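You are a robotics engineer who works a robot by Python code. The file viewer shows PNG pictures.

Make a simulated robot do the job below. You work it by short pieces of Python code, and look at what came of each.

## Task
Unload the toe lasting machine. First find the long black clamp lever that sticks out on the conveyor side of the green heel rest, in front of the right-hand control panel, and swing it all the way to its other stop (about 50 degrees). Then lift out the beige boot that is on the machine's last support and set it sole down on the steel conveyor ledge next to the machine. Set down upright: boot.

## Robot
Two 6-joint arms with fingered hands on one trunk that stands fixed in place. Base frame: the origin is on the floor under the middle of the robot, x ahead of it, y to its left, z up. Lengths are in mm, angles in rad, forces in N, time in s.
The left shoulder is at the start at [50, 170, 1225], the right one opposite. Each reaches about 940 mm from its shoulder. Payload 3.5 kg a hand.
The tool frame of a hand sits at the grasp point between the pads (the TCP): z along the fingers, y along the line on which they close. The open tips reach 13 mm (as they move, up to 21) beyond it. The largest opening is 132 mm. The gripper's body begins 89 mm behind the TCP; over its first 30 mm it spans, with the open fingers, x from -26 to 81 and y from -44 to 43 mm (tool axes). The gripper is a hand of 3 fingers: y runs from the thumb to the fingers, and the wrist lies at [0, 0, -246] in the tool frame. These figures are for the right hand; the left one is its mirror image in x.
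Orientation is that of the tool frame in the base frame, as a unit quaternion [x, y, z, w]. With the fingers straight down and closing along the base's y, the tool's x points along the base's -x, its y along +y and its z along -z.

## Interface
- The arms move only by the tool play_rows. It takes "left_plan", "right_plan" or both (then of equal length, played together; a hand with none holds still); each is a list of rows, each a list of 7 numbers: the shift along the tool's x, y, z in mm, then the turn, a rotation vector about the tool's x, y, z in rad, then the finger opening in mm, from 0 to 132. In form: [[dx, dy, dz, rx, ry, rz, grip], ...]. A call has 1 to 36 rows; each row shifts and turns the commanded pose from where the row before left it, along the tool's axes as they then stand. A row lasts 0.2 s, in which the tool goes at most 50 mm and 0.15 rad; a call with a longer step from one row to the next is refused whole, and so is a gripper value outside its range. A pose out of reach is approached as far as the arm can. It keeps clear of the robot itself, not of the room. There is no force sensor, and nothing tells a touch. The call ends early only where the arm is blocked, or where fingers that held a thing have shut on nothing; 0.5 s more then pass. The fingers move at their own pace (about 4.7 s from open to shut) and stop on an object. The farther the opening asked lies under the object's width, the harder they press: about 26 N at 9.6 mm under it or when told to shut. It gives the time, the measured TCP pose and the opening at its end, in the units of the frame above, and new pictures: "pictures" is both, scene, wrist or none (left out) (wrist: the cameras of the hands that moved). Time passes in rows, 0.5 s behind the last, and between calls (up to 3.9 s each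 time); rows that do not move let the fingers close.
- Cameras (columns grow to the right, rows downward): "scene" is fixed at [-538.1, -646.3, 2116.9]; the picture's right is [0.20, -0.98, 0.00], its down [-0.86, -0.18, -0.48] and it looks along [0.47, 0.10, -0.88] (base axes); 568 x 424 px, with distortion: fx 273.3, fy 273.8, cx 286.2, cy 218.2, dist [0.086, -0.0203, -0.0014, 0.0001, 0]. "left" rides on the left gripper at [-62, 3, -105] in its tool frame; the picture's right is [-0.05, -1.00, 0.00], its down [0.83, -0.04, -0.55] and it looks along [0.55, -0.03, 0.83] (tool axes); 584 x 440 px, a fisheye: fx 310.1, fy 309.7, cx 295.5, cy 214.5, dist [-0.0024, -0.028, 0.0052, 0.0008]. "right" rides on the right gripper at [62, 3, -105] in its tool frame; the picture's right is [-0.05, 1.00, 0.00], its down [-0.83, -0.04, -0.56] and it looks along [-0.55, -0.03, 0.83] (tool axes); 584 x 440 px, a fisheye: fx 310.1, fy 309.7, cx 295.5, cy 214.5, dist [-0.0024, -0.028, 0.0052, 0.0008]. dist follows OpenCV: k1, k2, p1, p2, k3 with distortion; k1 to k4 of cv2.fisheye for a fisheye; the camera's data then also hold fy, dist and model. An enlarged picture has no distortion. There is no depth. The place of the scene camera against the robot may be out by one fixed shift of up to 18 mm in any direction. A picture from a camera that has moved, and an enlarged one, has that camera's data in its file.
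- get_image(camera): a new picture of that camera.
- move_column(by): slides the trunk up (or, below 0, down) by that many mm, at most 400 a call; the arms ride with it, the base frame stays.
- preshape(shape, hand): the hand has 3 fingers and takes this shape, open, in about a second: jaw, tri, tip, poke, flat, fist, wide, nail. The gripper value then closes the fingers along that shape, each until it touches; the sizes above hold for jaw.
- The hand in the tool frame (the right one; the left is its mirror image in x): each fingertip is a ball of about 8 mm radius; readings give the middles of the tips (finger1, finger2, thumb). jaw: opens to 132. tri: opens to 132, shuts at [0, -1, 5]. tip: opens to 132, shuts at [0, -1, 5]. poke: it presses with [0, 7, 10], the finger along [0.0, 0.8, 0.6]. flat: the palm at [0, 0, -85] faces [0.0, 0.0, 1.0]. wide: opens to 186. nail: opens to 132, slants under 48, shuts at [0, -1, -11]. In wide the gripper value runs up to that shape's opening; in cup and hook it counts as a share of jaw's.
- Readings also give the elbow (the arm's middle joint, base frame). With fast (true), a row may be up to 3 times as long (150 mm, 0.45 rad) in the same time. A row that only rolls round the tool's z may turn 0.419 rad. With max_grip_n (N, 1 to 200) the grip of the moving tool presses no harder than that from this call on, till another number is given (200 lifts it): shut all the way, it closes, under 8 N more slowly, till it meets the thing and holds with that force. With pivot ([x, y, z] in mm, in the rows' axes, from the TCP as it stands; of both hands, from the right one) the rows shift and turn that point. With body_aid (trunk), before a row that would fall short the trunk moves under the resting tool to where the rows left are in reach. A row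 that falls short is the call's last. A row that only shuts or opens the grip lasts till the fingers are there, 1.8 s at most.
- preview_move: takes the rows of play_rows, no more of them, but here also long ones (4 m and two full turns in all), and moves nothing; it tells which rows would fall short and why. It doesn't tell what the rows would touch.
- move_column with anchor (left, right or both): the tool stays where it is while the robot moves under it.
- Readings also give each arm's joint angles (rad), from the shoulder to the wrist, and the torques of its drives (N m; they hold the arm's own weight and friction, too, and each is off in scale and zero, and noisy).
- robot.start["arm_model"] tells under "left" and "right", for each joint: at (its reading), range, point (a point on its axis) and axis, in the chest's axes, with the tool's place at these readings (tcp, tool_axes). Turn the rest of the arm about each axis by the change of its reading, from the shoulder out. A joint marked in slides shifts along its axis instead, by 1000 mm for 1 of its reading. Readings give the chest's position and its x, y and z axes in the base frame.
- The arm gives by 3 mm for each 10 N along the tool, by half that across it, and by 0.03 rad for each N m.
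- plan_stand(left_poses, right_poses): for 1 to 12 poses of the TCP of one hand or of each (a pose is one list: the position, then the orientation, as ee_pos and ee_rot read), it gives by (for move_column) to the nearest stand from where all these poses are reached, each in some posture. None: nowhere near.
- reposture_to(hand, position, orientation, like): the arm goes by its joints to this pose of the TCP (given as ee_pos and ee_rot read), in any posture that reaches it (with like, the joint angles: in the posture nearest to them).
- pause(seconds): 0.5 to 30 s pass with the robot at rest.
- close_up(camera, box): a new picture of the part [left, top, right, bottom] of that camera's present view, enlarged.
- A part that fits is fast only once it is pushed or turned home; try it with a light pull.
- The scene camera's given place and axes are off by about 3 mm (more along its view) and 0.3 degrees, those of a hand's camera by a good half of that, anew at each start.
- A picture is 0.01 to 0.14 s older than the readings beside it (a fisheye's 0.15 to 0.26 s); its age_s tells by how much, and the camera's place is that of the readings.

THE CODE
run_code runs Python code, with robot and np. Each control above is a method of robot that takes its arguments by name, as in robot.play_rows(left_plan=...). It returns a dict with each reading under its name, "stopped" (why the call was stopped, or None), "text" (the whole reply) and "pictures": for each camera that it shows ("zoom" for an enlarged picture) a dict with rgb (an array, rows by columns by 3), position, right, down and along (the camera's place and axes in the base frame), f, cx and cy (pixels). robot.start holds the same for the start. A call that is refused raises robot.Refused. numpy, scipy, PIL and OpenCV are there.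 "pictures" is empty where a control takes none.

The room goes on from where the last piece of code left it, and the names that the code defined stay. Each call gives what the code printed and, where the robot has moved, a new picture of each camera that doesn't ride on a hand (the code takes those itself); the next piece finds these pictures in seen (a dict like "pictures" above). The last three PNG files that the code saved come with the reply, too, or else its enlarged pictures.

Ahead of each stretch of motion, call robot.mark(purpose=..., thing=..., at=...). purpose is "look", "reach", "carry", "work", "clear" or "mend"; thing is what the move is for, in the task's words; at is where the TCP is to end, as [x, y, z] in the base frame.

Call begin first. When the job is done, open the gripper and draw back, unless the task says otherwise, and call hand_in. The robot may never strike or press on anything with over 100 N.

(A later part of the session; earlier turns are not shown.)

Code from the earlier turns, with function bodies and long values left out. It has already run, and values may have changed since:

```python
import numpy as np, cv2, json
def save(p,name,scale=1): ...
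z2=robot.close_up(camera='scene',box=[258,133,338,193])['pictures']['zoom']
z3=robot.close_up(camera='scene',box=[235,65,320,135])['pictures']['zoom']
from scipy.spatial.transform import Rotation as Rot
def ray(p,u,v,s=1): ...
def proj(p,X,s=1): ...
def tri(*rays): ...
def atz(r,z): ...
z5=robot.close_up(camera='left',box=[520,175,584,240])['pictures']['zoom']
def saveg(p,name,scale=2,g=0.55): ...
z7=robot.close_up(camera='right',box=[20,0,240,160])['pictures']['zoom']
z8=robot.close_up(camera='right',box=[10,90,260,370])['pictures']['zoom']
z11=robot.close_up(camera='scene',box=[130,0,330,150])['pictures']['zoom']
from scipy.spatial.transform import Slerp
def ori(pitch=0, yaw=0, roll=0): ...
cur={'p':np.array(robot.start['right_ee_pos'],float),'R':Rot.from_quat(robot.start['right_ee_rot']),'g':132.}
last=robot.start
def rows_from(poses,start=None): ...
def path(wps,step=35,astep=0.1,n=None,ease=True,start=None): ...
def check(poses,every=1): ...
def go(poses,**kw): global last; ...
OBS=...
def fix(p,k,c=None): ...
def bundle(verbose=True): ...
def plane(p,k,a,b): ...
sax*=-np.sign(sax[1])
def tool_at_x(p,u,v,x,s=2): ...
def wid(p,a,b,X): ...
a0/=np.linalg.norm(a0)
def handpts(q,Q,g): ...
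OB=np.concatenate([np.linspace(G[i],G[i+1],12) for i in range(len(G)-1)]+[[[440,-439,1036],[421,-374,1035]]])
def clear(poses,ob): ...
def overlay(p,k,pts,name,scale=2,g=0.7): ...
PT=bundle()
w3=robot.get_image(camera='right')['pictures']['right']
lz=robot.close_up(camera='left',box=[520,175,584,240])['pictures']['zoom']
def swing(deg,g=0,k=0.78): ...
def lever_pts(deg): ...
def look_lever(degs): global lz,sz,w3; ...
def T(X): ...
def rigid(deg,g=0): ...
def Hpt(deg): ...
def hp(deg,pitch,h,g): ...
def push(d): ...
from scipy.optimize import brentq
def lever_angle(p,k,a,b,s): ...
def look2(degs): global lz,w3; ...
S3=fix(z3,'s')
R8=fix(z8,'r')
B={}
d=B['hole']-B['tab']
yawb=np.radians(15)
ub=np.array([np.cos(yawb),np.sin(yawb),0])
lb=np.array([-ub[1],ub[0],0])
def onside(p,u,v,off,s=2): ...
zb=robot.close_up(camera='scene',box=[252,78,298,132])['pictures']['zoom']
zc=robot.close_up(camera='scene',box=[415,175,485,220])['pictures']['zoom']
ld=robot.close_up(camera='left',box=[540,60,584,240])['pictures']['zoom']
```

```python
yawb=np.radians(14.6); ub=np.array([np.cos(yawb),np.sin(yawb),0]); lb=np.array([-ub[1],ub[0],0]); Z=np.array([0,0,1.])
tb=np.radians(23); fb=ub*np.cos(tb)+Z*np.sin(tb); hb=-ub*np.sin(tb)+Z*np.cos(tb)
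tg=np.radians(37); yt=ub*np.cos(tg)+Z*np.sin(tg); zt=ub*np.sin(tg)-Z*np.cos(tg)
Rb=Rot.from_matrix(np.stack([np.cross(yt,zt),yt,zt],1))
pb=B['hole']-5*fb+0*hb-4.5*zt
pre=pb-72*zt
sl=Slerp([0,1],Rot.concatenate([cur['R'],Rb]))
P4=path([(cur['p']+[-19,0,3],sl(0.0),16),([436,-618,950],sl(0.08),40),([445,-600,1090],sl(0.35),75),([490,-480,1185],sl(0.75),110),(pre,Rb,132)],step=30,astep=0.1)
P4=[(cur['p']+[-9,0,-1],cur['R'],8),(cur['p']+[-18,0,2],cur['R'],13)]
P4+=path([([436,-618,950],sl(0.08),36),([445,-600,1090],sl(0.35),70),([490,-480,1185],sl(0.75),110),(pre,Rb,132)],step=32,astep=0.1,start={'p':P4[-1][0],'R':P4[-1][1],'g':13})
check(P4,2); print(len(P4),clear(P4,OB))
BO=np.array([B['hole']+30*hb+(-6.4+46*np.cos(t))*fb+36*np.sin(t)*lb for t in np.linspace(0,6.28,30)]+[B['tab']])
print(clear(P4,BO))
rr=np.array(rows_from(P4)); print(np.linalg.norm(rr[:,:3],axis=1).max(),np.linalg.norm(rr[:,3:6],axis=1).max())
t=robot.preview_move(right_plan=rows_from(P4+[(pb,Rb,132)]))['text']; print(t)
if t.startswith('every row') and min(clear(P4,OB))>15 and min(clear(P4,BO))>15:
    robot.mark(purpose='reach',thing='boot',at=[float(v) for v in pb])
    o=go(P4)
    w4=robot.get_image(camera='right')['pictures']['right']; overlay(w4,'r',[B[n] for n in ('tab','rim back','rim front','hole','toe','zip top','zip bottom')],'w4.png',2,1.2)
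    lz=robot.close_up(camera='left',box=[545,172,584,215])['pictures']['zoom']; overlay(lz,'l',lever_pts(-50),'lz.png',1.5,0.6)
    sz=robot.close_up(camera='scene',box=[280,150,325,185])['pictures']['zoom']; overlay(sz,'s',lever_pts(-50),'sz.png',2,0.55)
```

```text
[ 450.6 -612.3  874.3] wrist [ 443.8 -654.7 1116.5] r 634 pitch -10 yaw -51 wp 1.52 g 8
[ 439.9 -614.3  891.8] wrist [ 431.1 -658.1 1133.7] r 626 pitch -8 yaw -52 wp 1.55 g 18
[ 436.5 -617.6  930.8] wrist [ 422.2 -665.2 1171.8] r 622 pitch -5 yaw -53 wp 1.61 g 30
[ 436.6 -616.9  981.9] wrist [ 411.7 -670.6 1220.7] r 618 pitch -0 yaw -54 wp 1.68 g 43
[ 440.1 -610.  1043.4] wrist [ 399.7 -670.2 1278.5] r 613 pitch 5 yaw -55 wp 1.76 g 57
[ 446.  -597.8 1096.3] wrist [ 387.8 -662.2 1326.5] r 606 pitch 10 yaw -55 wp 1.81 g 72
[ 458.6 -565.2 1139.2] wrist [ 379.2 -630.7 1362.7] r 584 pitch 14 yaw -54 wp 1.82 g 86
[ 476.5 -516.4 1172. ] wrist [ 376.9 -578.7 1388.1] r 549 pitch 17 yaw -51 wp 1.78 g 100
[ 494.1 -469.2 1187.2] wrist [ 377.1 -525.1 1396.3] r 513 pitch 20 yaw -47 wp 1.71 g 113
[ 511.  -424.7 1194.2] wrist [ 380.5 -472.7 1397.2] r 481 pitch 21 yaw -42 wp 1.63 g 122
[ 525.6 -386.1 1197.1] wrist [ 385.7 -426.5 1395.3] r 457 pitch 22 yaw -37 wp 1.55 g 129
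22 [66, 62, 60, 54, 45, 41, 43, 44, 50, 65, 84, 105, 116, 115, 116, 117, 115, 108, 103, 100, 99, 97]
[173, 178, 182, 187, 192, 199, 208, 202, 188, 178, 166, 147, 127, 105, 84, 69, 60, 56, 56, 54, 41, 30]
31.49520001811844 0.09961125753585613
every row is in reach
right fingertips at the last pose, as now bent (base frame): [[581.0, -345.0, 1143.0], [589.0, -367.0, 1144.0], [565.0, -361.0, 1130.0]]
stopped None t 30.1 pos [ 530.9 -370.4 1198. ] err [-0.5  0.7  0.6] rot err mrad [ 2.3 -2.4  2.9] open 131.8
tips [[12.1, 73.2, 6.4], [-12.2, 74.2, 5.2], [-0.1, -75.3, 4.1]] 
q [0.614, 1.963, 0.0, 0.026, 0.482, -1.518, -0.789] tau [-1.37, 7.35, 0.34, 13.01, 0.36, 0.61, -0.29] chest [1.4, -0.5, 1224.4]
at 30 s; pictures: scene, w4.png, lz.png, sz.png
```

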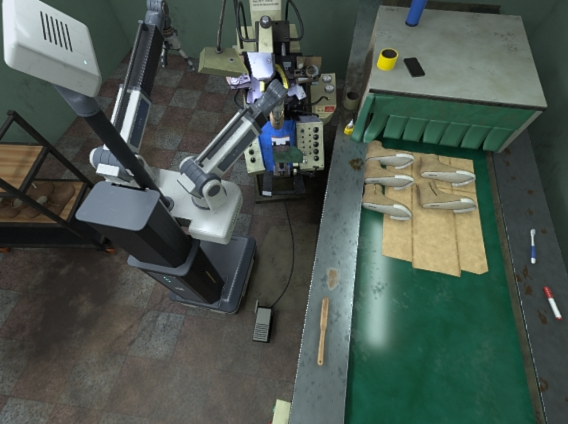

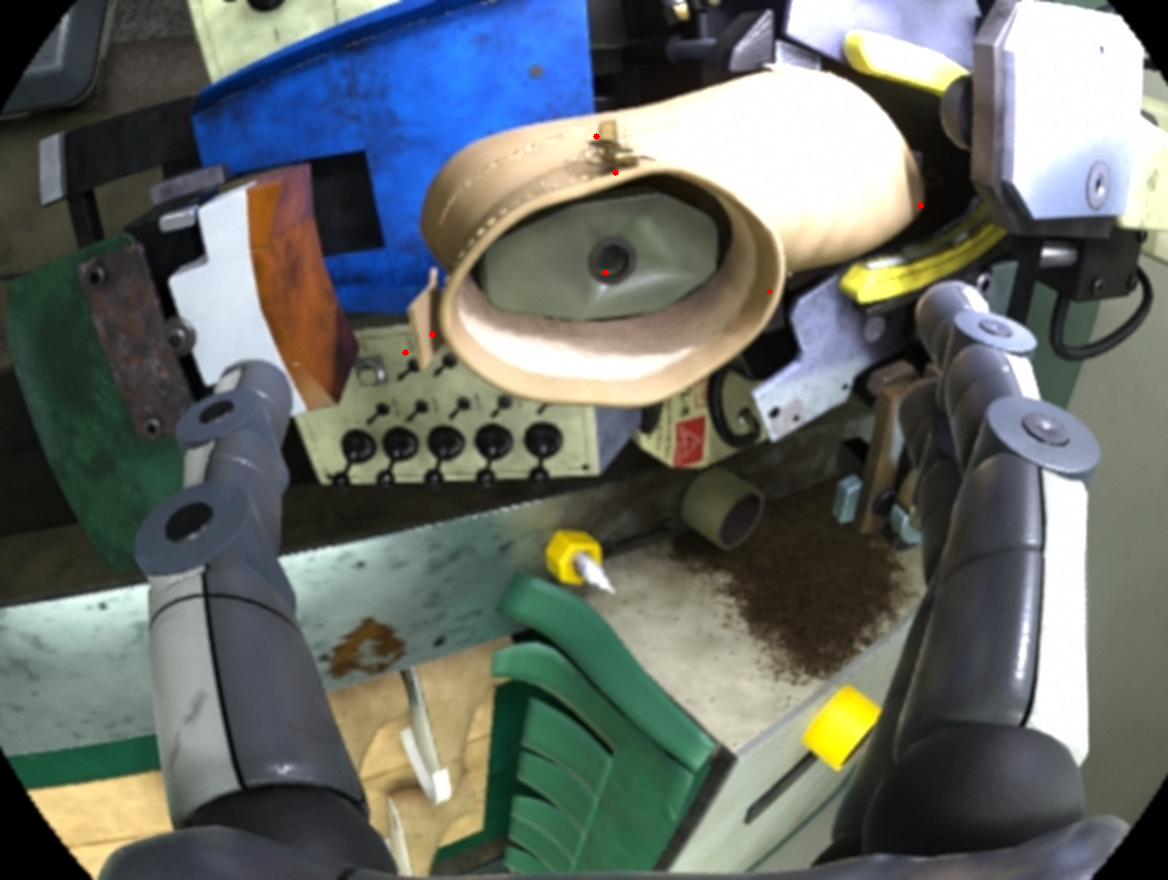

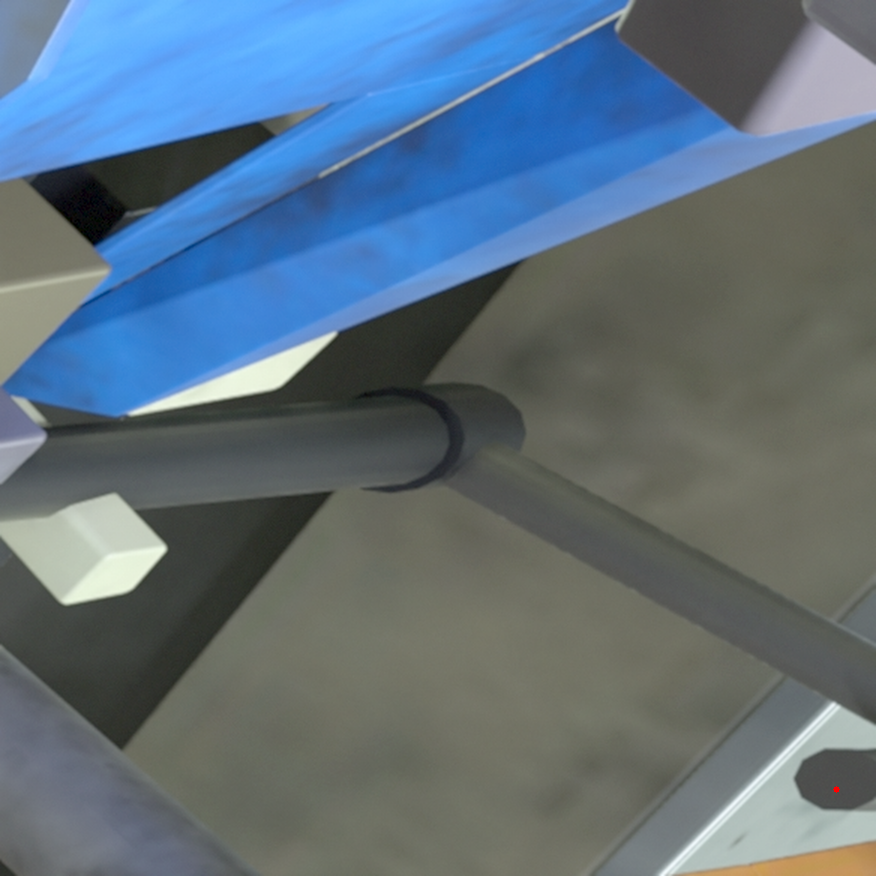

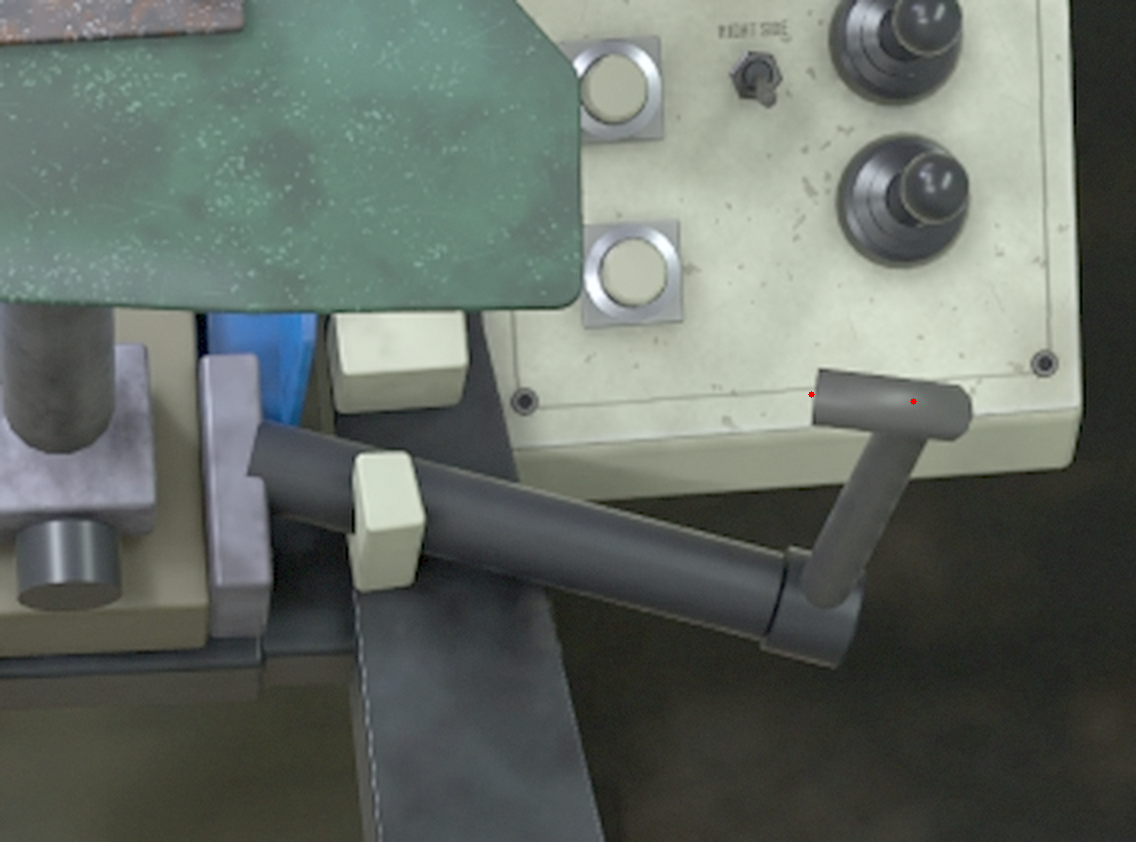

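```python
OBS['hole'].append(('r',w4,611,260)); OBS['tab'].append(('r',w4,416,339)); OBS['screwL'].append(('r',w4,96,275)); OBS['screwR'].append(('r',w4,151,428)); OBS['screwM'].append(('r',w4,176,337)); OBS['bluebolt'].append(('r',w4,536,71))
OBS['spotb'].append(('r',w4,300,608)) if False else None
OBS['wR1']=[('s',zb,1002,285),('r',w4,775,414)]; OBS['wR2']=[('s',zb,1022,236),('r',w4,799,410)]; OBS['wR3']=[('s',zb,849,100),('r',w4,846,324)]
OBS['padscrew']=[('s',z11,783,324),('r',w4,1099,185)]
PT=bundle()
w4z=robot.close_up(camera='right',box=[190,0,490,230])['pictures']['zoom']; saveg(w4z,'w4z.png',2,1.6)
w4t=robot.close_up(camera='right',box=[360,0,570,190])['pictures']['zoom']; saveg(w4t,'w4t.png',2,0.9)
S3=fix(z3,'s'); R8=fix(z8,'r'); W4=fix(w4,'r'); SB=fix(zb,'s')
print('rim back',tri(ray(S3,566,632,2),ray(R8,312,163,2),ray(W4,446,322,2)))
print('rim front',tri(ray(S3,555,417,2),ray(R8,485,567,2),ray(W4,778,275,2)))
print('toe',tri(ray(S3,555,193,2),ray(R8,955,848,2),ray(W4,922,200,2)))
print('pad R',tri(ray(S3,497,180,2),ray(W4,975,183,2)),'pad R2',tri(ray(S3,542,125,2),ray(W4,1008,232,2)),'pad L',tri(ray(S3,342,192,2),ray(W4,973,42,2),ray(R8,1068,828,2)))
print('round pad',tri(ray(S3,425,214,2),ray(W4,942,113,2),ray(R8,1010,815,2)))
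print('yellow R',tri(ray(SB,755,185,2),ray(W4,848,290,2)))
print('strip end',tri(ray(SB,411,335,2),ray(W4,765,70,2),ray(R8,1036,597,2)))
print('white R',tri(ray(fix(z2,'s'),443,52,2),ray(fix(z7,'r'),603,937,2),ray(W4,304,410,2)),'white L',tri(ray(fix(z2,'s'),195,66,2),ray(W4,247,187,2)))
print('orange L',tri(ray(fix(z2,'s'),193,32,2),ray(W4,310,165,2)),'orange R',tri(ray(fix(z2,'s'),442,17,2),ray(W4,358,348,2)))
```

```text
s [-12.8 -10.7  14.1   1.2   4.4   0.2]
r [ 0.8  1.8  5.4  3.1 -5.2 -6. ]
l [ 0.9 -0.4  0.2  0.9 -1.9 -2.4]
screwL [ 425.3 -376.1 1034. ] [0.5, 0.7, 0.3, 0.7]
screwR [ 443.5 -441.  1035.2] [0.3, 0.3, 0.3, 0.1]
screwM [ 458.7 -402.5 1042.2] [0.5, 0.5, 0.6]
greenFR [ 400.  -530.7 1000.9] [0.2, 0.1]
spota [ 478.1 -842.2  825.3] [0.9, 2.2, 1.1]
spotb [ 507.5 -780.   823.6] [1.1, 3.0, 5.7, 1.1]
bluebolt [ 667.3 -273.1  936.5] [0.9, 0.5, 0.7, 0.3]
panelscrewL [ 551.7 -503.6  778.3] [0.3, 1.4, 0.8]
panelscrewR [ 585.5 -630.9  784.4] [0.2, 0.7, 0.5]
button [ 576.6 -526.4  804.8] [0.6, 1.7, 0.6, 1.3]
brkL_back_out [ 489.  -346.4  824.9] [0.8, 0.7, 0.4, 0.7]
brkL_front_out [ 436.5 -360.5  804.3] [0.7, 0.3, 1.3, 0.0]
brkR_back_in [ 511.7 -428.2  824.1] [0.1, 0.1, 0.2]
brkR_front_in [ 458.7 -442.2  804.4] [0.2, 0.2]
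post_front_in [ 470.1 -476.8  821.7] [0.1, 0.2, 0.7]
post_front_out [ 474.  -490.3  822.3] [0.2, 0.1, 0.1]
hooktip [ 402.3 -571.8  836. ] [0.9, 0.5, 0.9, 0.4]
armend [ 415.3 -597.   836.1] [0.7, 1.4, 1.2, 1.4]
hubin [ 499.3 -576.4  784. ] [0.4, 1.0, 1.3, 0.8]
hubout [ 500.  -595.7  780.8] [0.4, 0.6, 1.0, 0.6]
armbase [ 493.3 -586.7  786.2] [0.2, 0.1]
hole [ 582.6 -357.3 1139.5] [0.3, 0.5, 0.5]
tab [ 516.7 -374.9 1149.9] [0.3, 0.4, 0.3]
wR1 [ 771.3 -454.1 1092.5] [0.8, 0.6]
wR2 [ 800.7 -455.8 1090.9] [1.6, 1.1]
wR3 [ 815.2 -392.2 1103.8] [14.2, 3.3]
padscrew [ 810.6 -265.2 1236.2] [0.2, 0.1]
rim back (array([ 525.2, -371.9, 1146.9]), [0.4, 1.2, 0.8])
rim front (array([ 606.3, -350.4, 1182.9]), [1.8, 1.9, 1.0])
toe (array([ 801.6, -305.5, 1136.8]), [0.5, 0.8, 0.4])
pad R (array([ 732.7, -296.7, 1189.5]), [1.0, 1.0]) pad R2 (array([ 750.1, -312.3, 1204.8]), [1.2, 1.2]) pad L (array([ 721.2, -233. , 1182.2]), [0.7, 0.7, 0.7])
round pad (array([ 744.6, -263. , 1161.1]), [1.3, 1.9, 0.7])
yellow R (array([ 771.9, -367.7, 1117.4]), [0.9, 0.9])
strip end (array([ 706.5, -263.2, 1086.3]), [3.3, 3.1, 0.3])
white R (array([ 510.3, -435.6, 1051.5]), [0.2, 0.6, 0.8]) white L (array([ 486.6, -346.7, 1049.5]), [0.6, 0.6])
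orange L (array([ 512.1, -339.5, 1040.1]), [0.7, 0.7]) orange R (array([ 543.9, -424. , 1029.5]), [5.9, 5.9])
at 30 s; pictures: w4z.png, w4t.png
```

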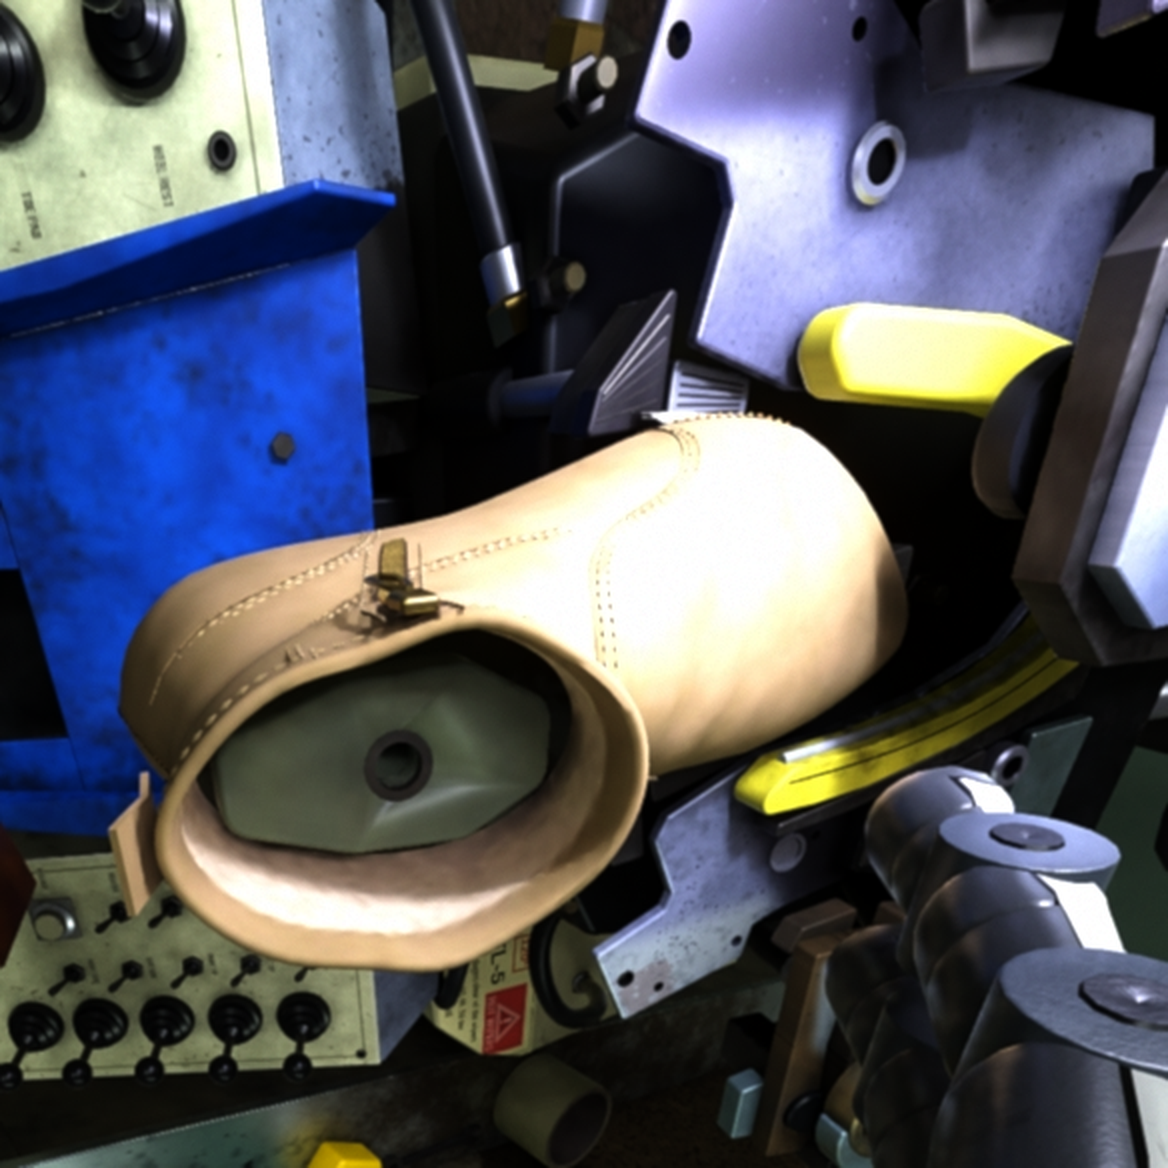

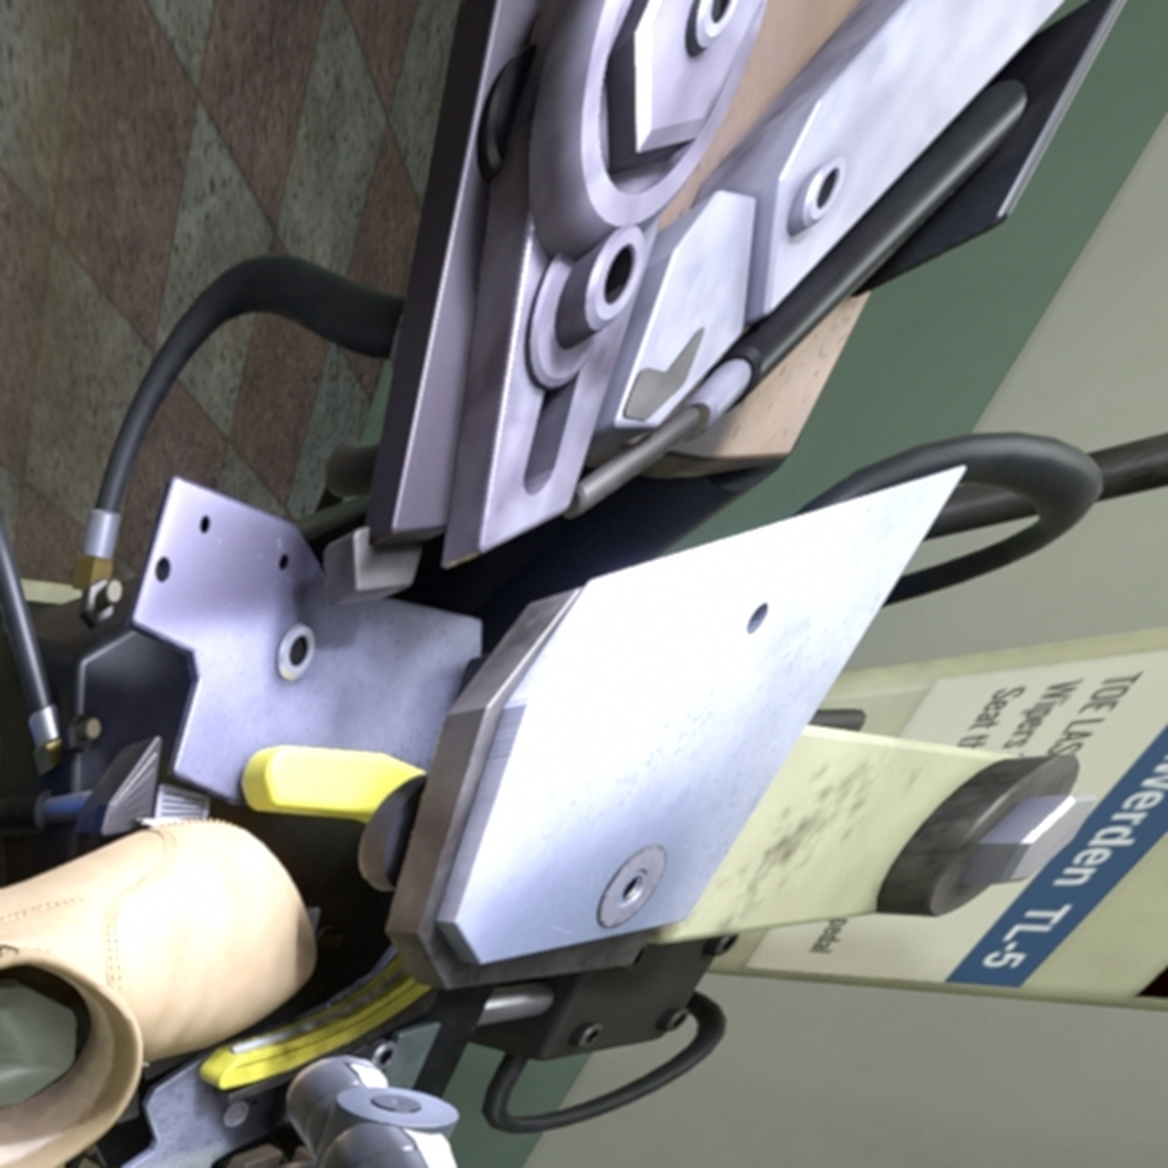

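```python
del OBS['wR3']; PT=bundle(False)
S3=fix(z3,'s'); R8=fix(z8,'r'); W4=fix(w4,'r'); SB=fix(zb,'s')
B['hole']=PT['hole']; B['tab']=PT['tab']
B['rim back']=tri(ray(S3,566,632,2),ray(R8,312,163,2),ray(W4,446,322,2))[0]
B['rim front']=tri(ray(S3,555,417,2),ray(R8,485,567,2),ray(W4,778,275,2))[0]
B['toe']=tri(ray(S3,555,193,2),ray(R8,955,848,2),ray(W4,922,200,2))[0]
B['zip bottom'],e=tri(ray(S3,483,588,2),ray(R8,845,396,2),ray(fix(w4z,'r'),394,542,2),ray(fix(ld,'l'),972,1037,2)); print(e)
B['zip top']=tri(ray(S3,472,520,2),ray(R8,535,338,2))[0]
off=np.array(last['right_ee_pos'])-cur['p']
pb=B['hole']-5*fb-2*hb-4.5*zt+0.5*lb-off*0.5
for n in ('hole','tab','rim back','rim front','toe','zip bottom'): print(n,B[n],Rb.inv().apply(B[n]-pb))
robot.mark(purpose='reach',thing='boot',at=[float(v) for v in pb])
o=go(path([((cur['p']+pb)/2,Rb,132),(pb,Rb,120)],n=6))
w5=robot.get_image(camera='right')['pictures']['right']
Rm=Rot.from_quat(last['right_ee_rot']); pm=np.array(last['right_ee_pos'])
overlay(w5,'r',[B[n] for n in ('tab','rim back','rim front','hole','toe','zip top','zip bottom')]+list(pm+Rm.apply(last['right_fingertips'])),'w5.png',2,1.2)
sz=robot.close_up(camera='scene',box=[245,75,315,135])['pictures']['zoom']; saveg(sz,'sz.png',2,0.9)
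lz=robot.close_up(camera='left',box=[560,120,584,260])['pictures']['zoom']; saveg(lz,'lz.png',1.5,1)
```

```text
s [-12.4  -6.7  11.4   3.4   4.1   0.2]
r [ 0.9  1.8  5.1  2.2 -5.8 -5.7]
l [ 0.9 -0.2  0.1  1.2 -1.8 -2. ]
[2.6, 1.6, 1.8, 1.5]
hole [ 582.3 -357.2 1140.1] [-0.1  5.4  3.4]
tab [ 516.5 -374.7 1150.4] [ -0.5 -42.8 -45.8]
rim back [ 525.  -371.8 1147.5] [  0.3 -37.4 -38. ]
rim front [ 606.1 -350.2 1183.5] [  0.6  51.3 -16.3]
toe [ 801.8 -305.5 1137.5] [ -5.4 183.8 141.2]
zip bottom [ 612.2 -312.7 1087.1] [35.4  5.5 70. ]
stopped None t 31.8 pos [ 576.5 -357.5 1140.5] err [0.4 1.2 0.9] rot err mrad [ 2.1 -1.5  7.6] open 118.0
tips [[11.7, 61.9, 7.6], [-12.2, 61.4, 7.0], [0.3, -60.1, 7.5]] 
q [0.536, 1.822, 0.0, 0.037, 0.457, -1.358, -0.789] tau [-1.07, 7.3, 0.33, 8.64, 0.36, 0.64, -0.35] chest [1.4, -0.4, 1224.5]
at 32 s; pictures: scene, w5.png, sz.png, lz.png
```

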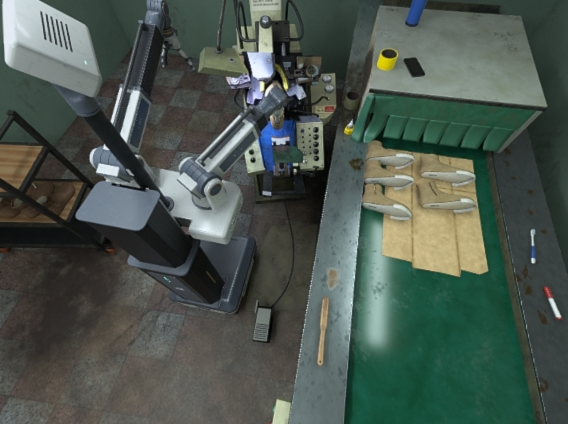

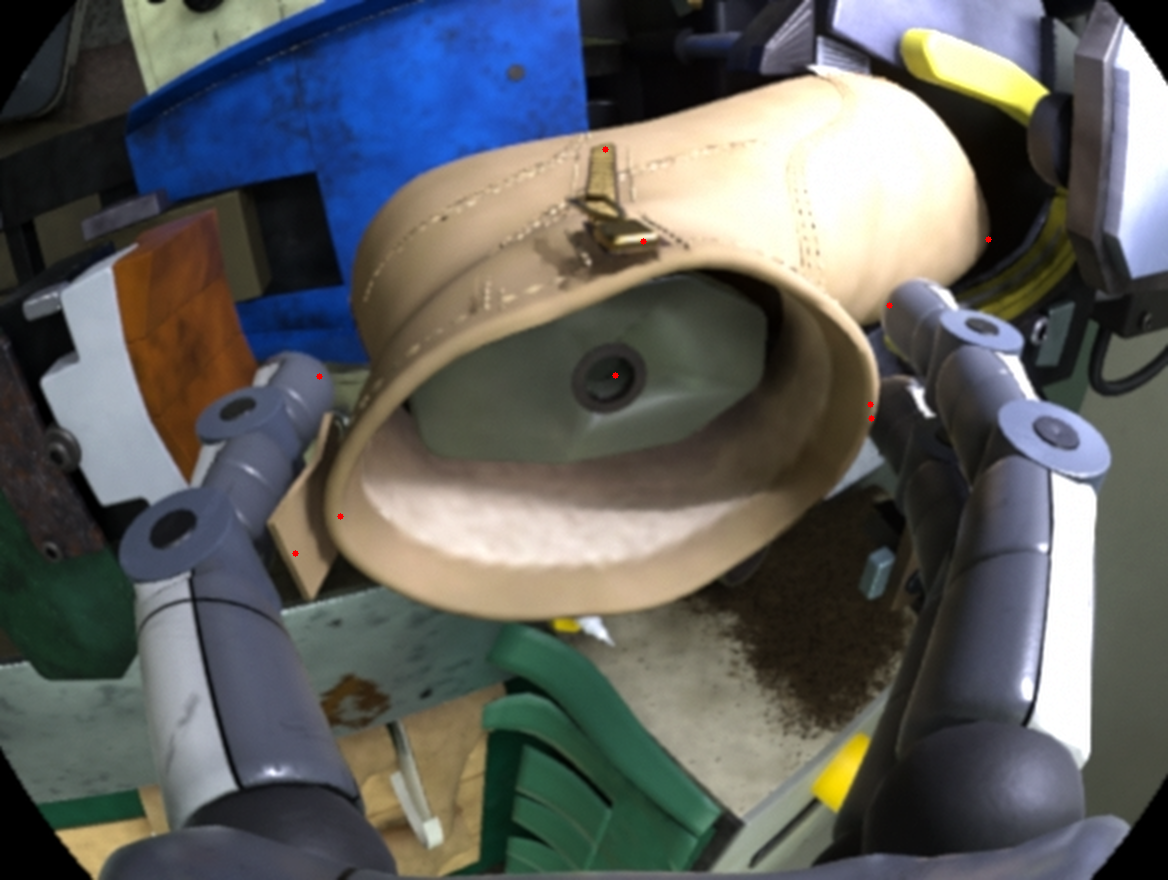

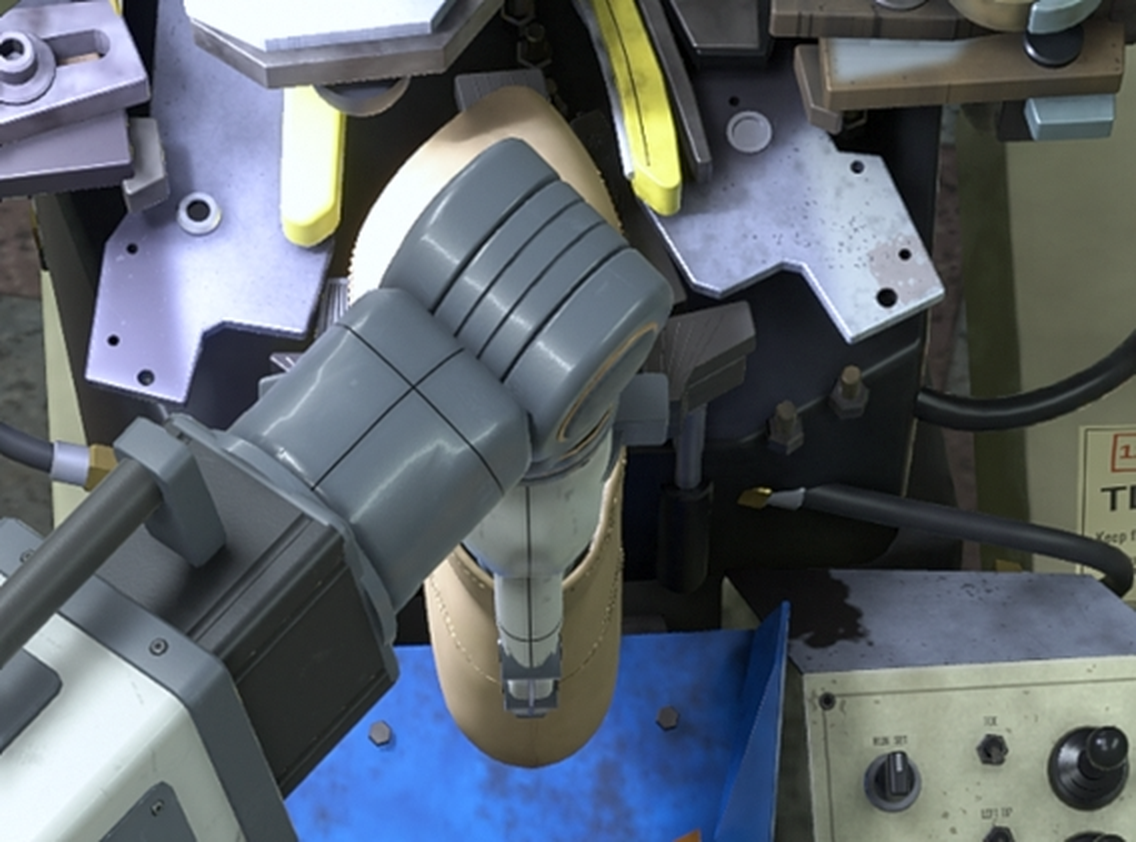

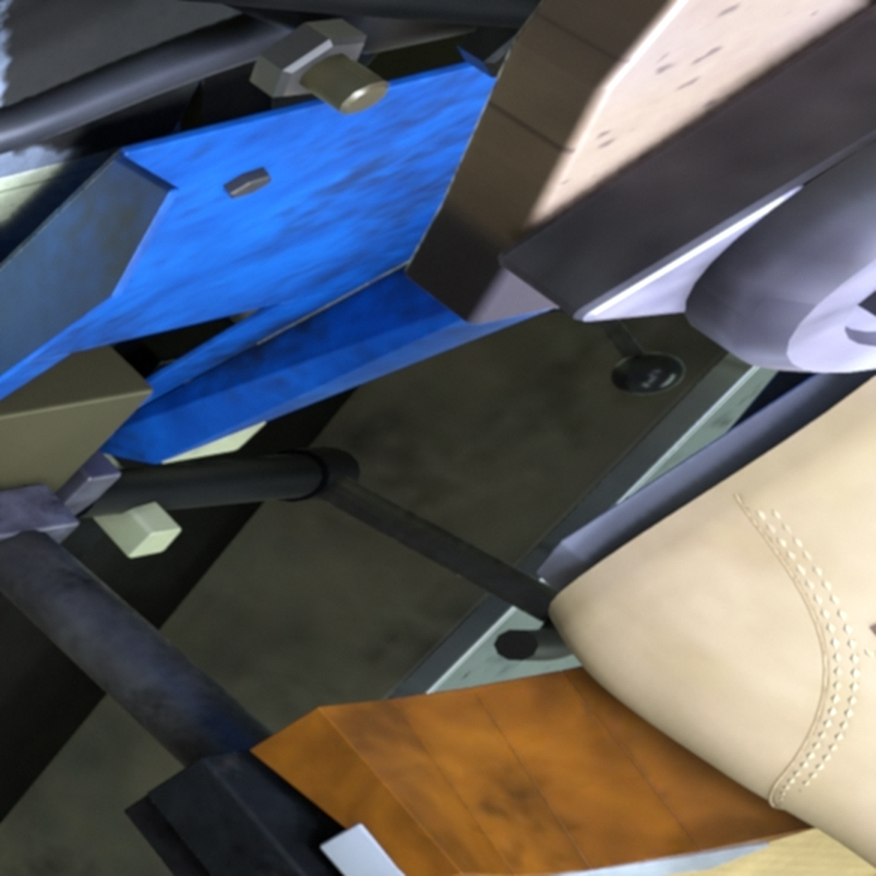

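```python
szA=sz
o=go([(pb,Rb,60)])
def look3():
    global w6,sz,lz,Rm,pm
    w6=robot.get_image(camera='right')['pictures']['right']
    Rm=Rot.from_quat(last['right_ee_rot']); pm=np.array(last['right_ee_pos'])
look3()
overlay(w6,'r',[B[n] for n in ('tab','rim back','rim front','hole','toe','zip top','zip bottom')],'w6.png',2,1.2)
sz=robot.close_up(camera='scene',box=[245,75,315,135])['pictures']['zoom']; saveg(sz,'sz.png',2,0.9)
BT={n:T(B[n]) for n in ('tab','rim back','rim front','hole','toe','zip top','zip bottom')}; w6A=w6; pmA,RmA=pm,Rm
```

```text
stopped None t 33.3 pos [ 577.  -357.7 1140.8] err [0.9 1.  1.2] rot err mrad [-1.6  3.   3.4] open 84.2
tips [[13.1, 49.2, 5.3], [-12.7, 48.7, 4.5], [-0.4, -57.1, 3.2]] 
q [0.534, 1.824, 0.0, 0.038, 0.454, -1.36, -0.784] tau [-1.78, 6.01, 0.22, 5.46, 0.26, -0.02, -0.39] chest [1.4, -0.4, 1224.5]
at 33 s; pictures: scene, w6.png, sz.png
```

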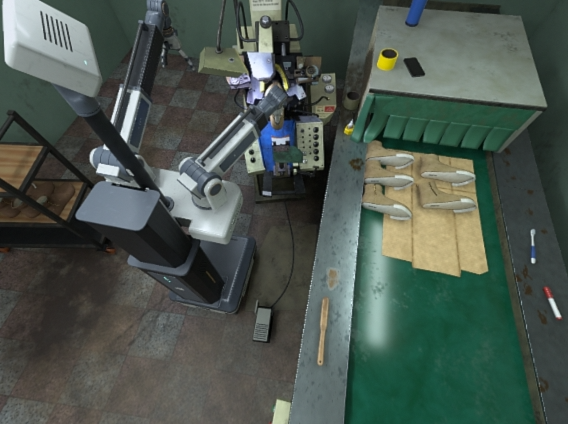

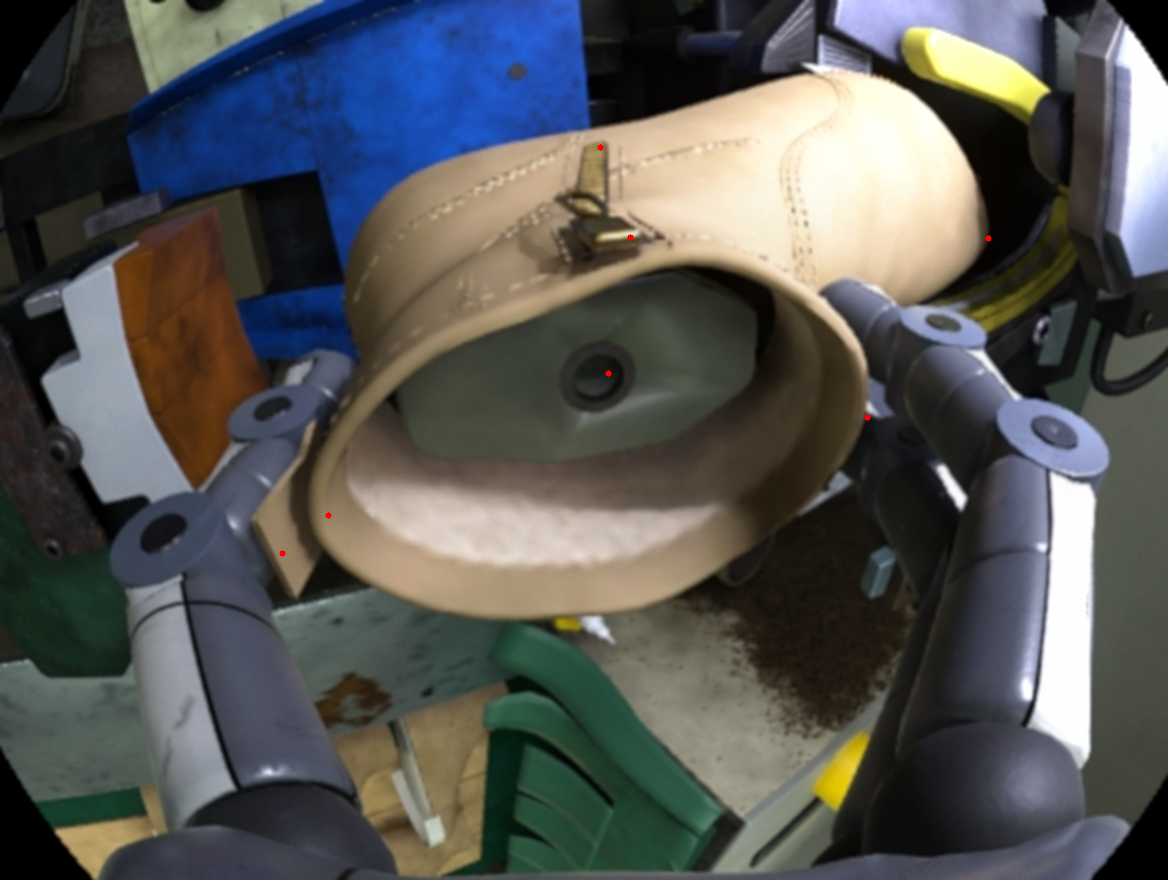

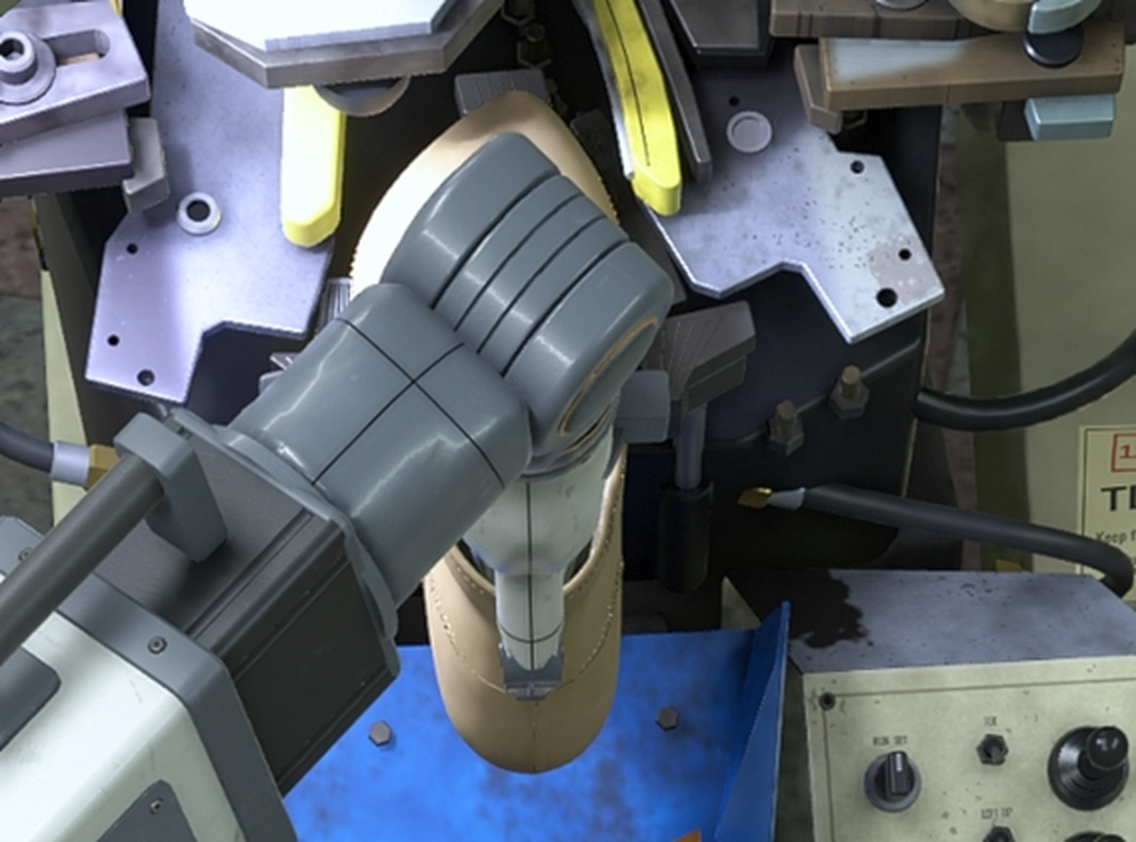

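```python
robot.mark(purpose='carry',thing='boot',at=[310,-779,932])
def tilt(deg): return Rot.from_rotvec(lb*np.radians(deg))   # positive lowers the toe
L1=path([(pb+24*hb,tilt(1)*Rb,60)],n=5)
o=go(L1); look3()
def bpts(): return [pm+Rm.apply(v) for v in BT.values()]
overlay(w6,'r',bpts(),'w6.png',2,1.2)
sz=robot.close_up(camera='scene',box=[245,75,315,135])['pictures']['zoom']; saveg(sz,'sz.png',2,0.9)
```

```text
stopped None t 34.8 pos [ 566.  -360.1 1163. ] err [-1.   1.   1.3] rot err mrad [-0.9  5.   3. ] open 81.8
tips [[12.4, 47.1, 5.3], [-12.7, 46.0, 5.7], [-0.3, -58.6, 4.0]] 
q [0.541, 1.88, 0.0, 0.04, 0.436, -1.429, -0.763] tau [-1.13, 12.58, 0.35, 13.08, 1.61, 2.35, -0.35] chest [1.8, -0.0, 1223.7]
at 35 s; pictures: scene, w6.png, sz.png
```

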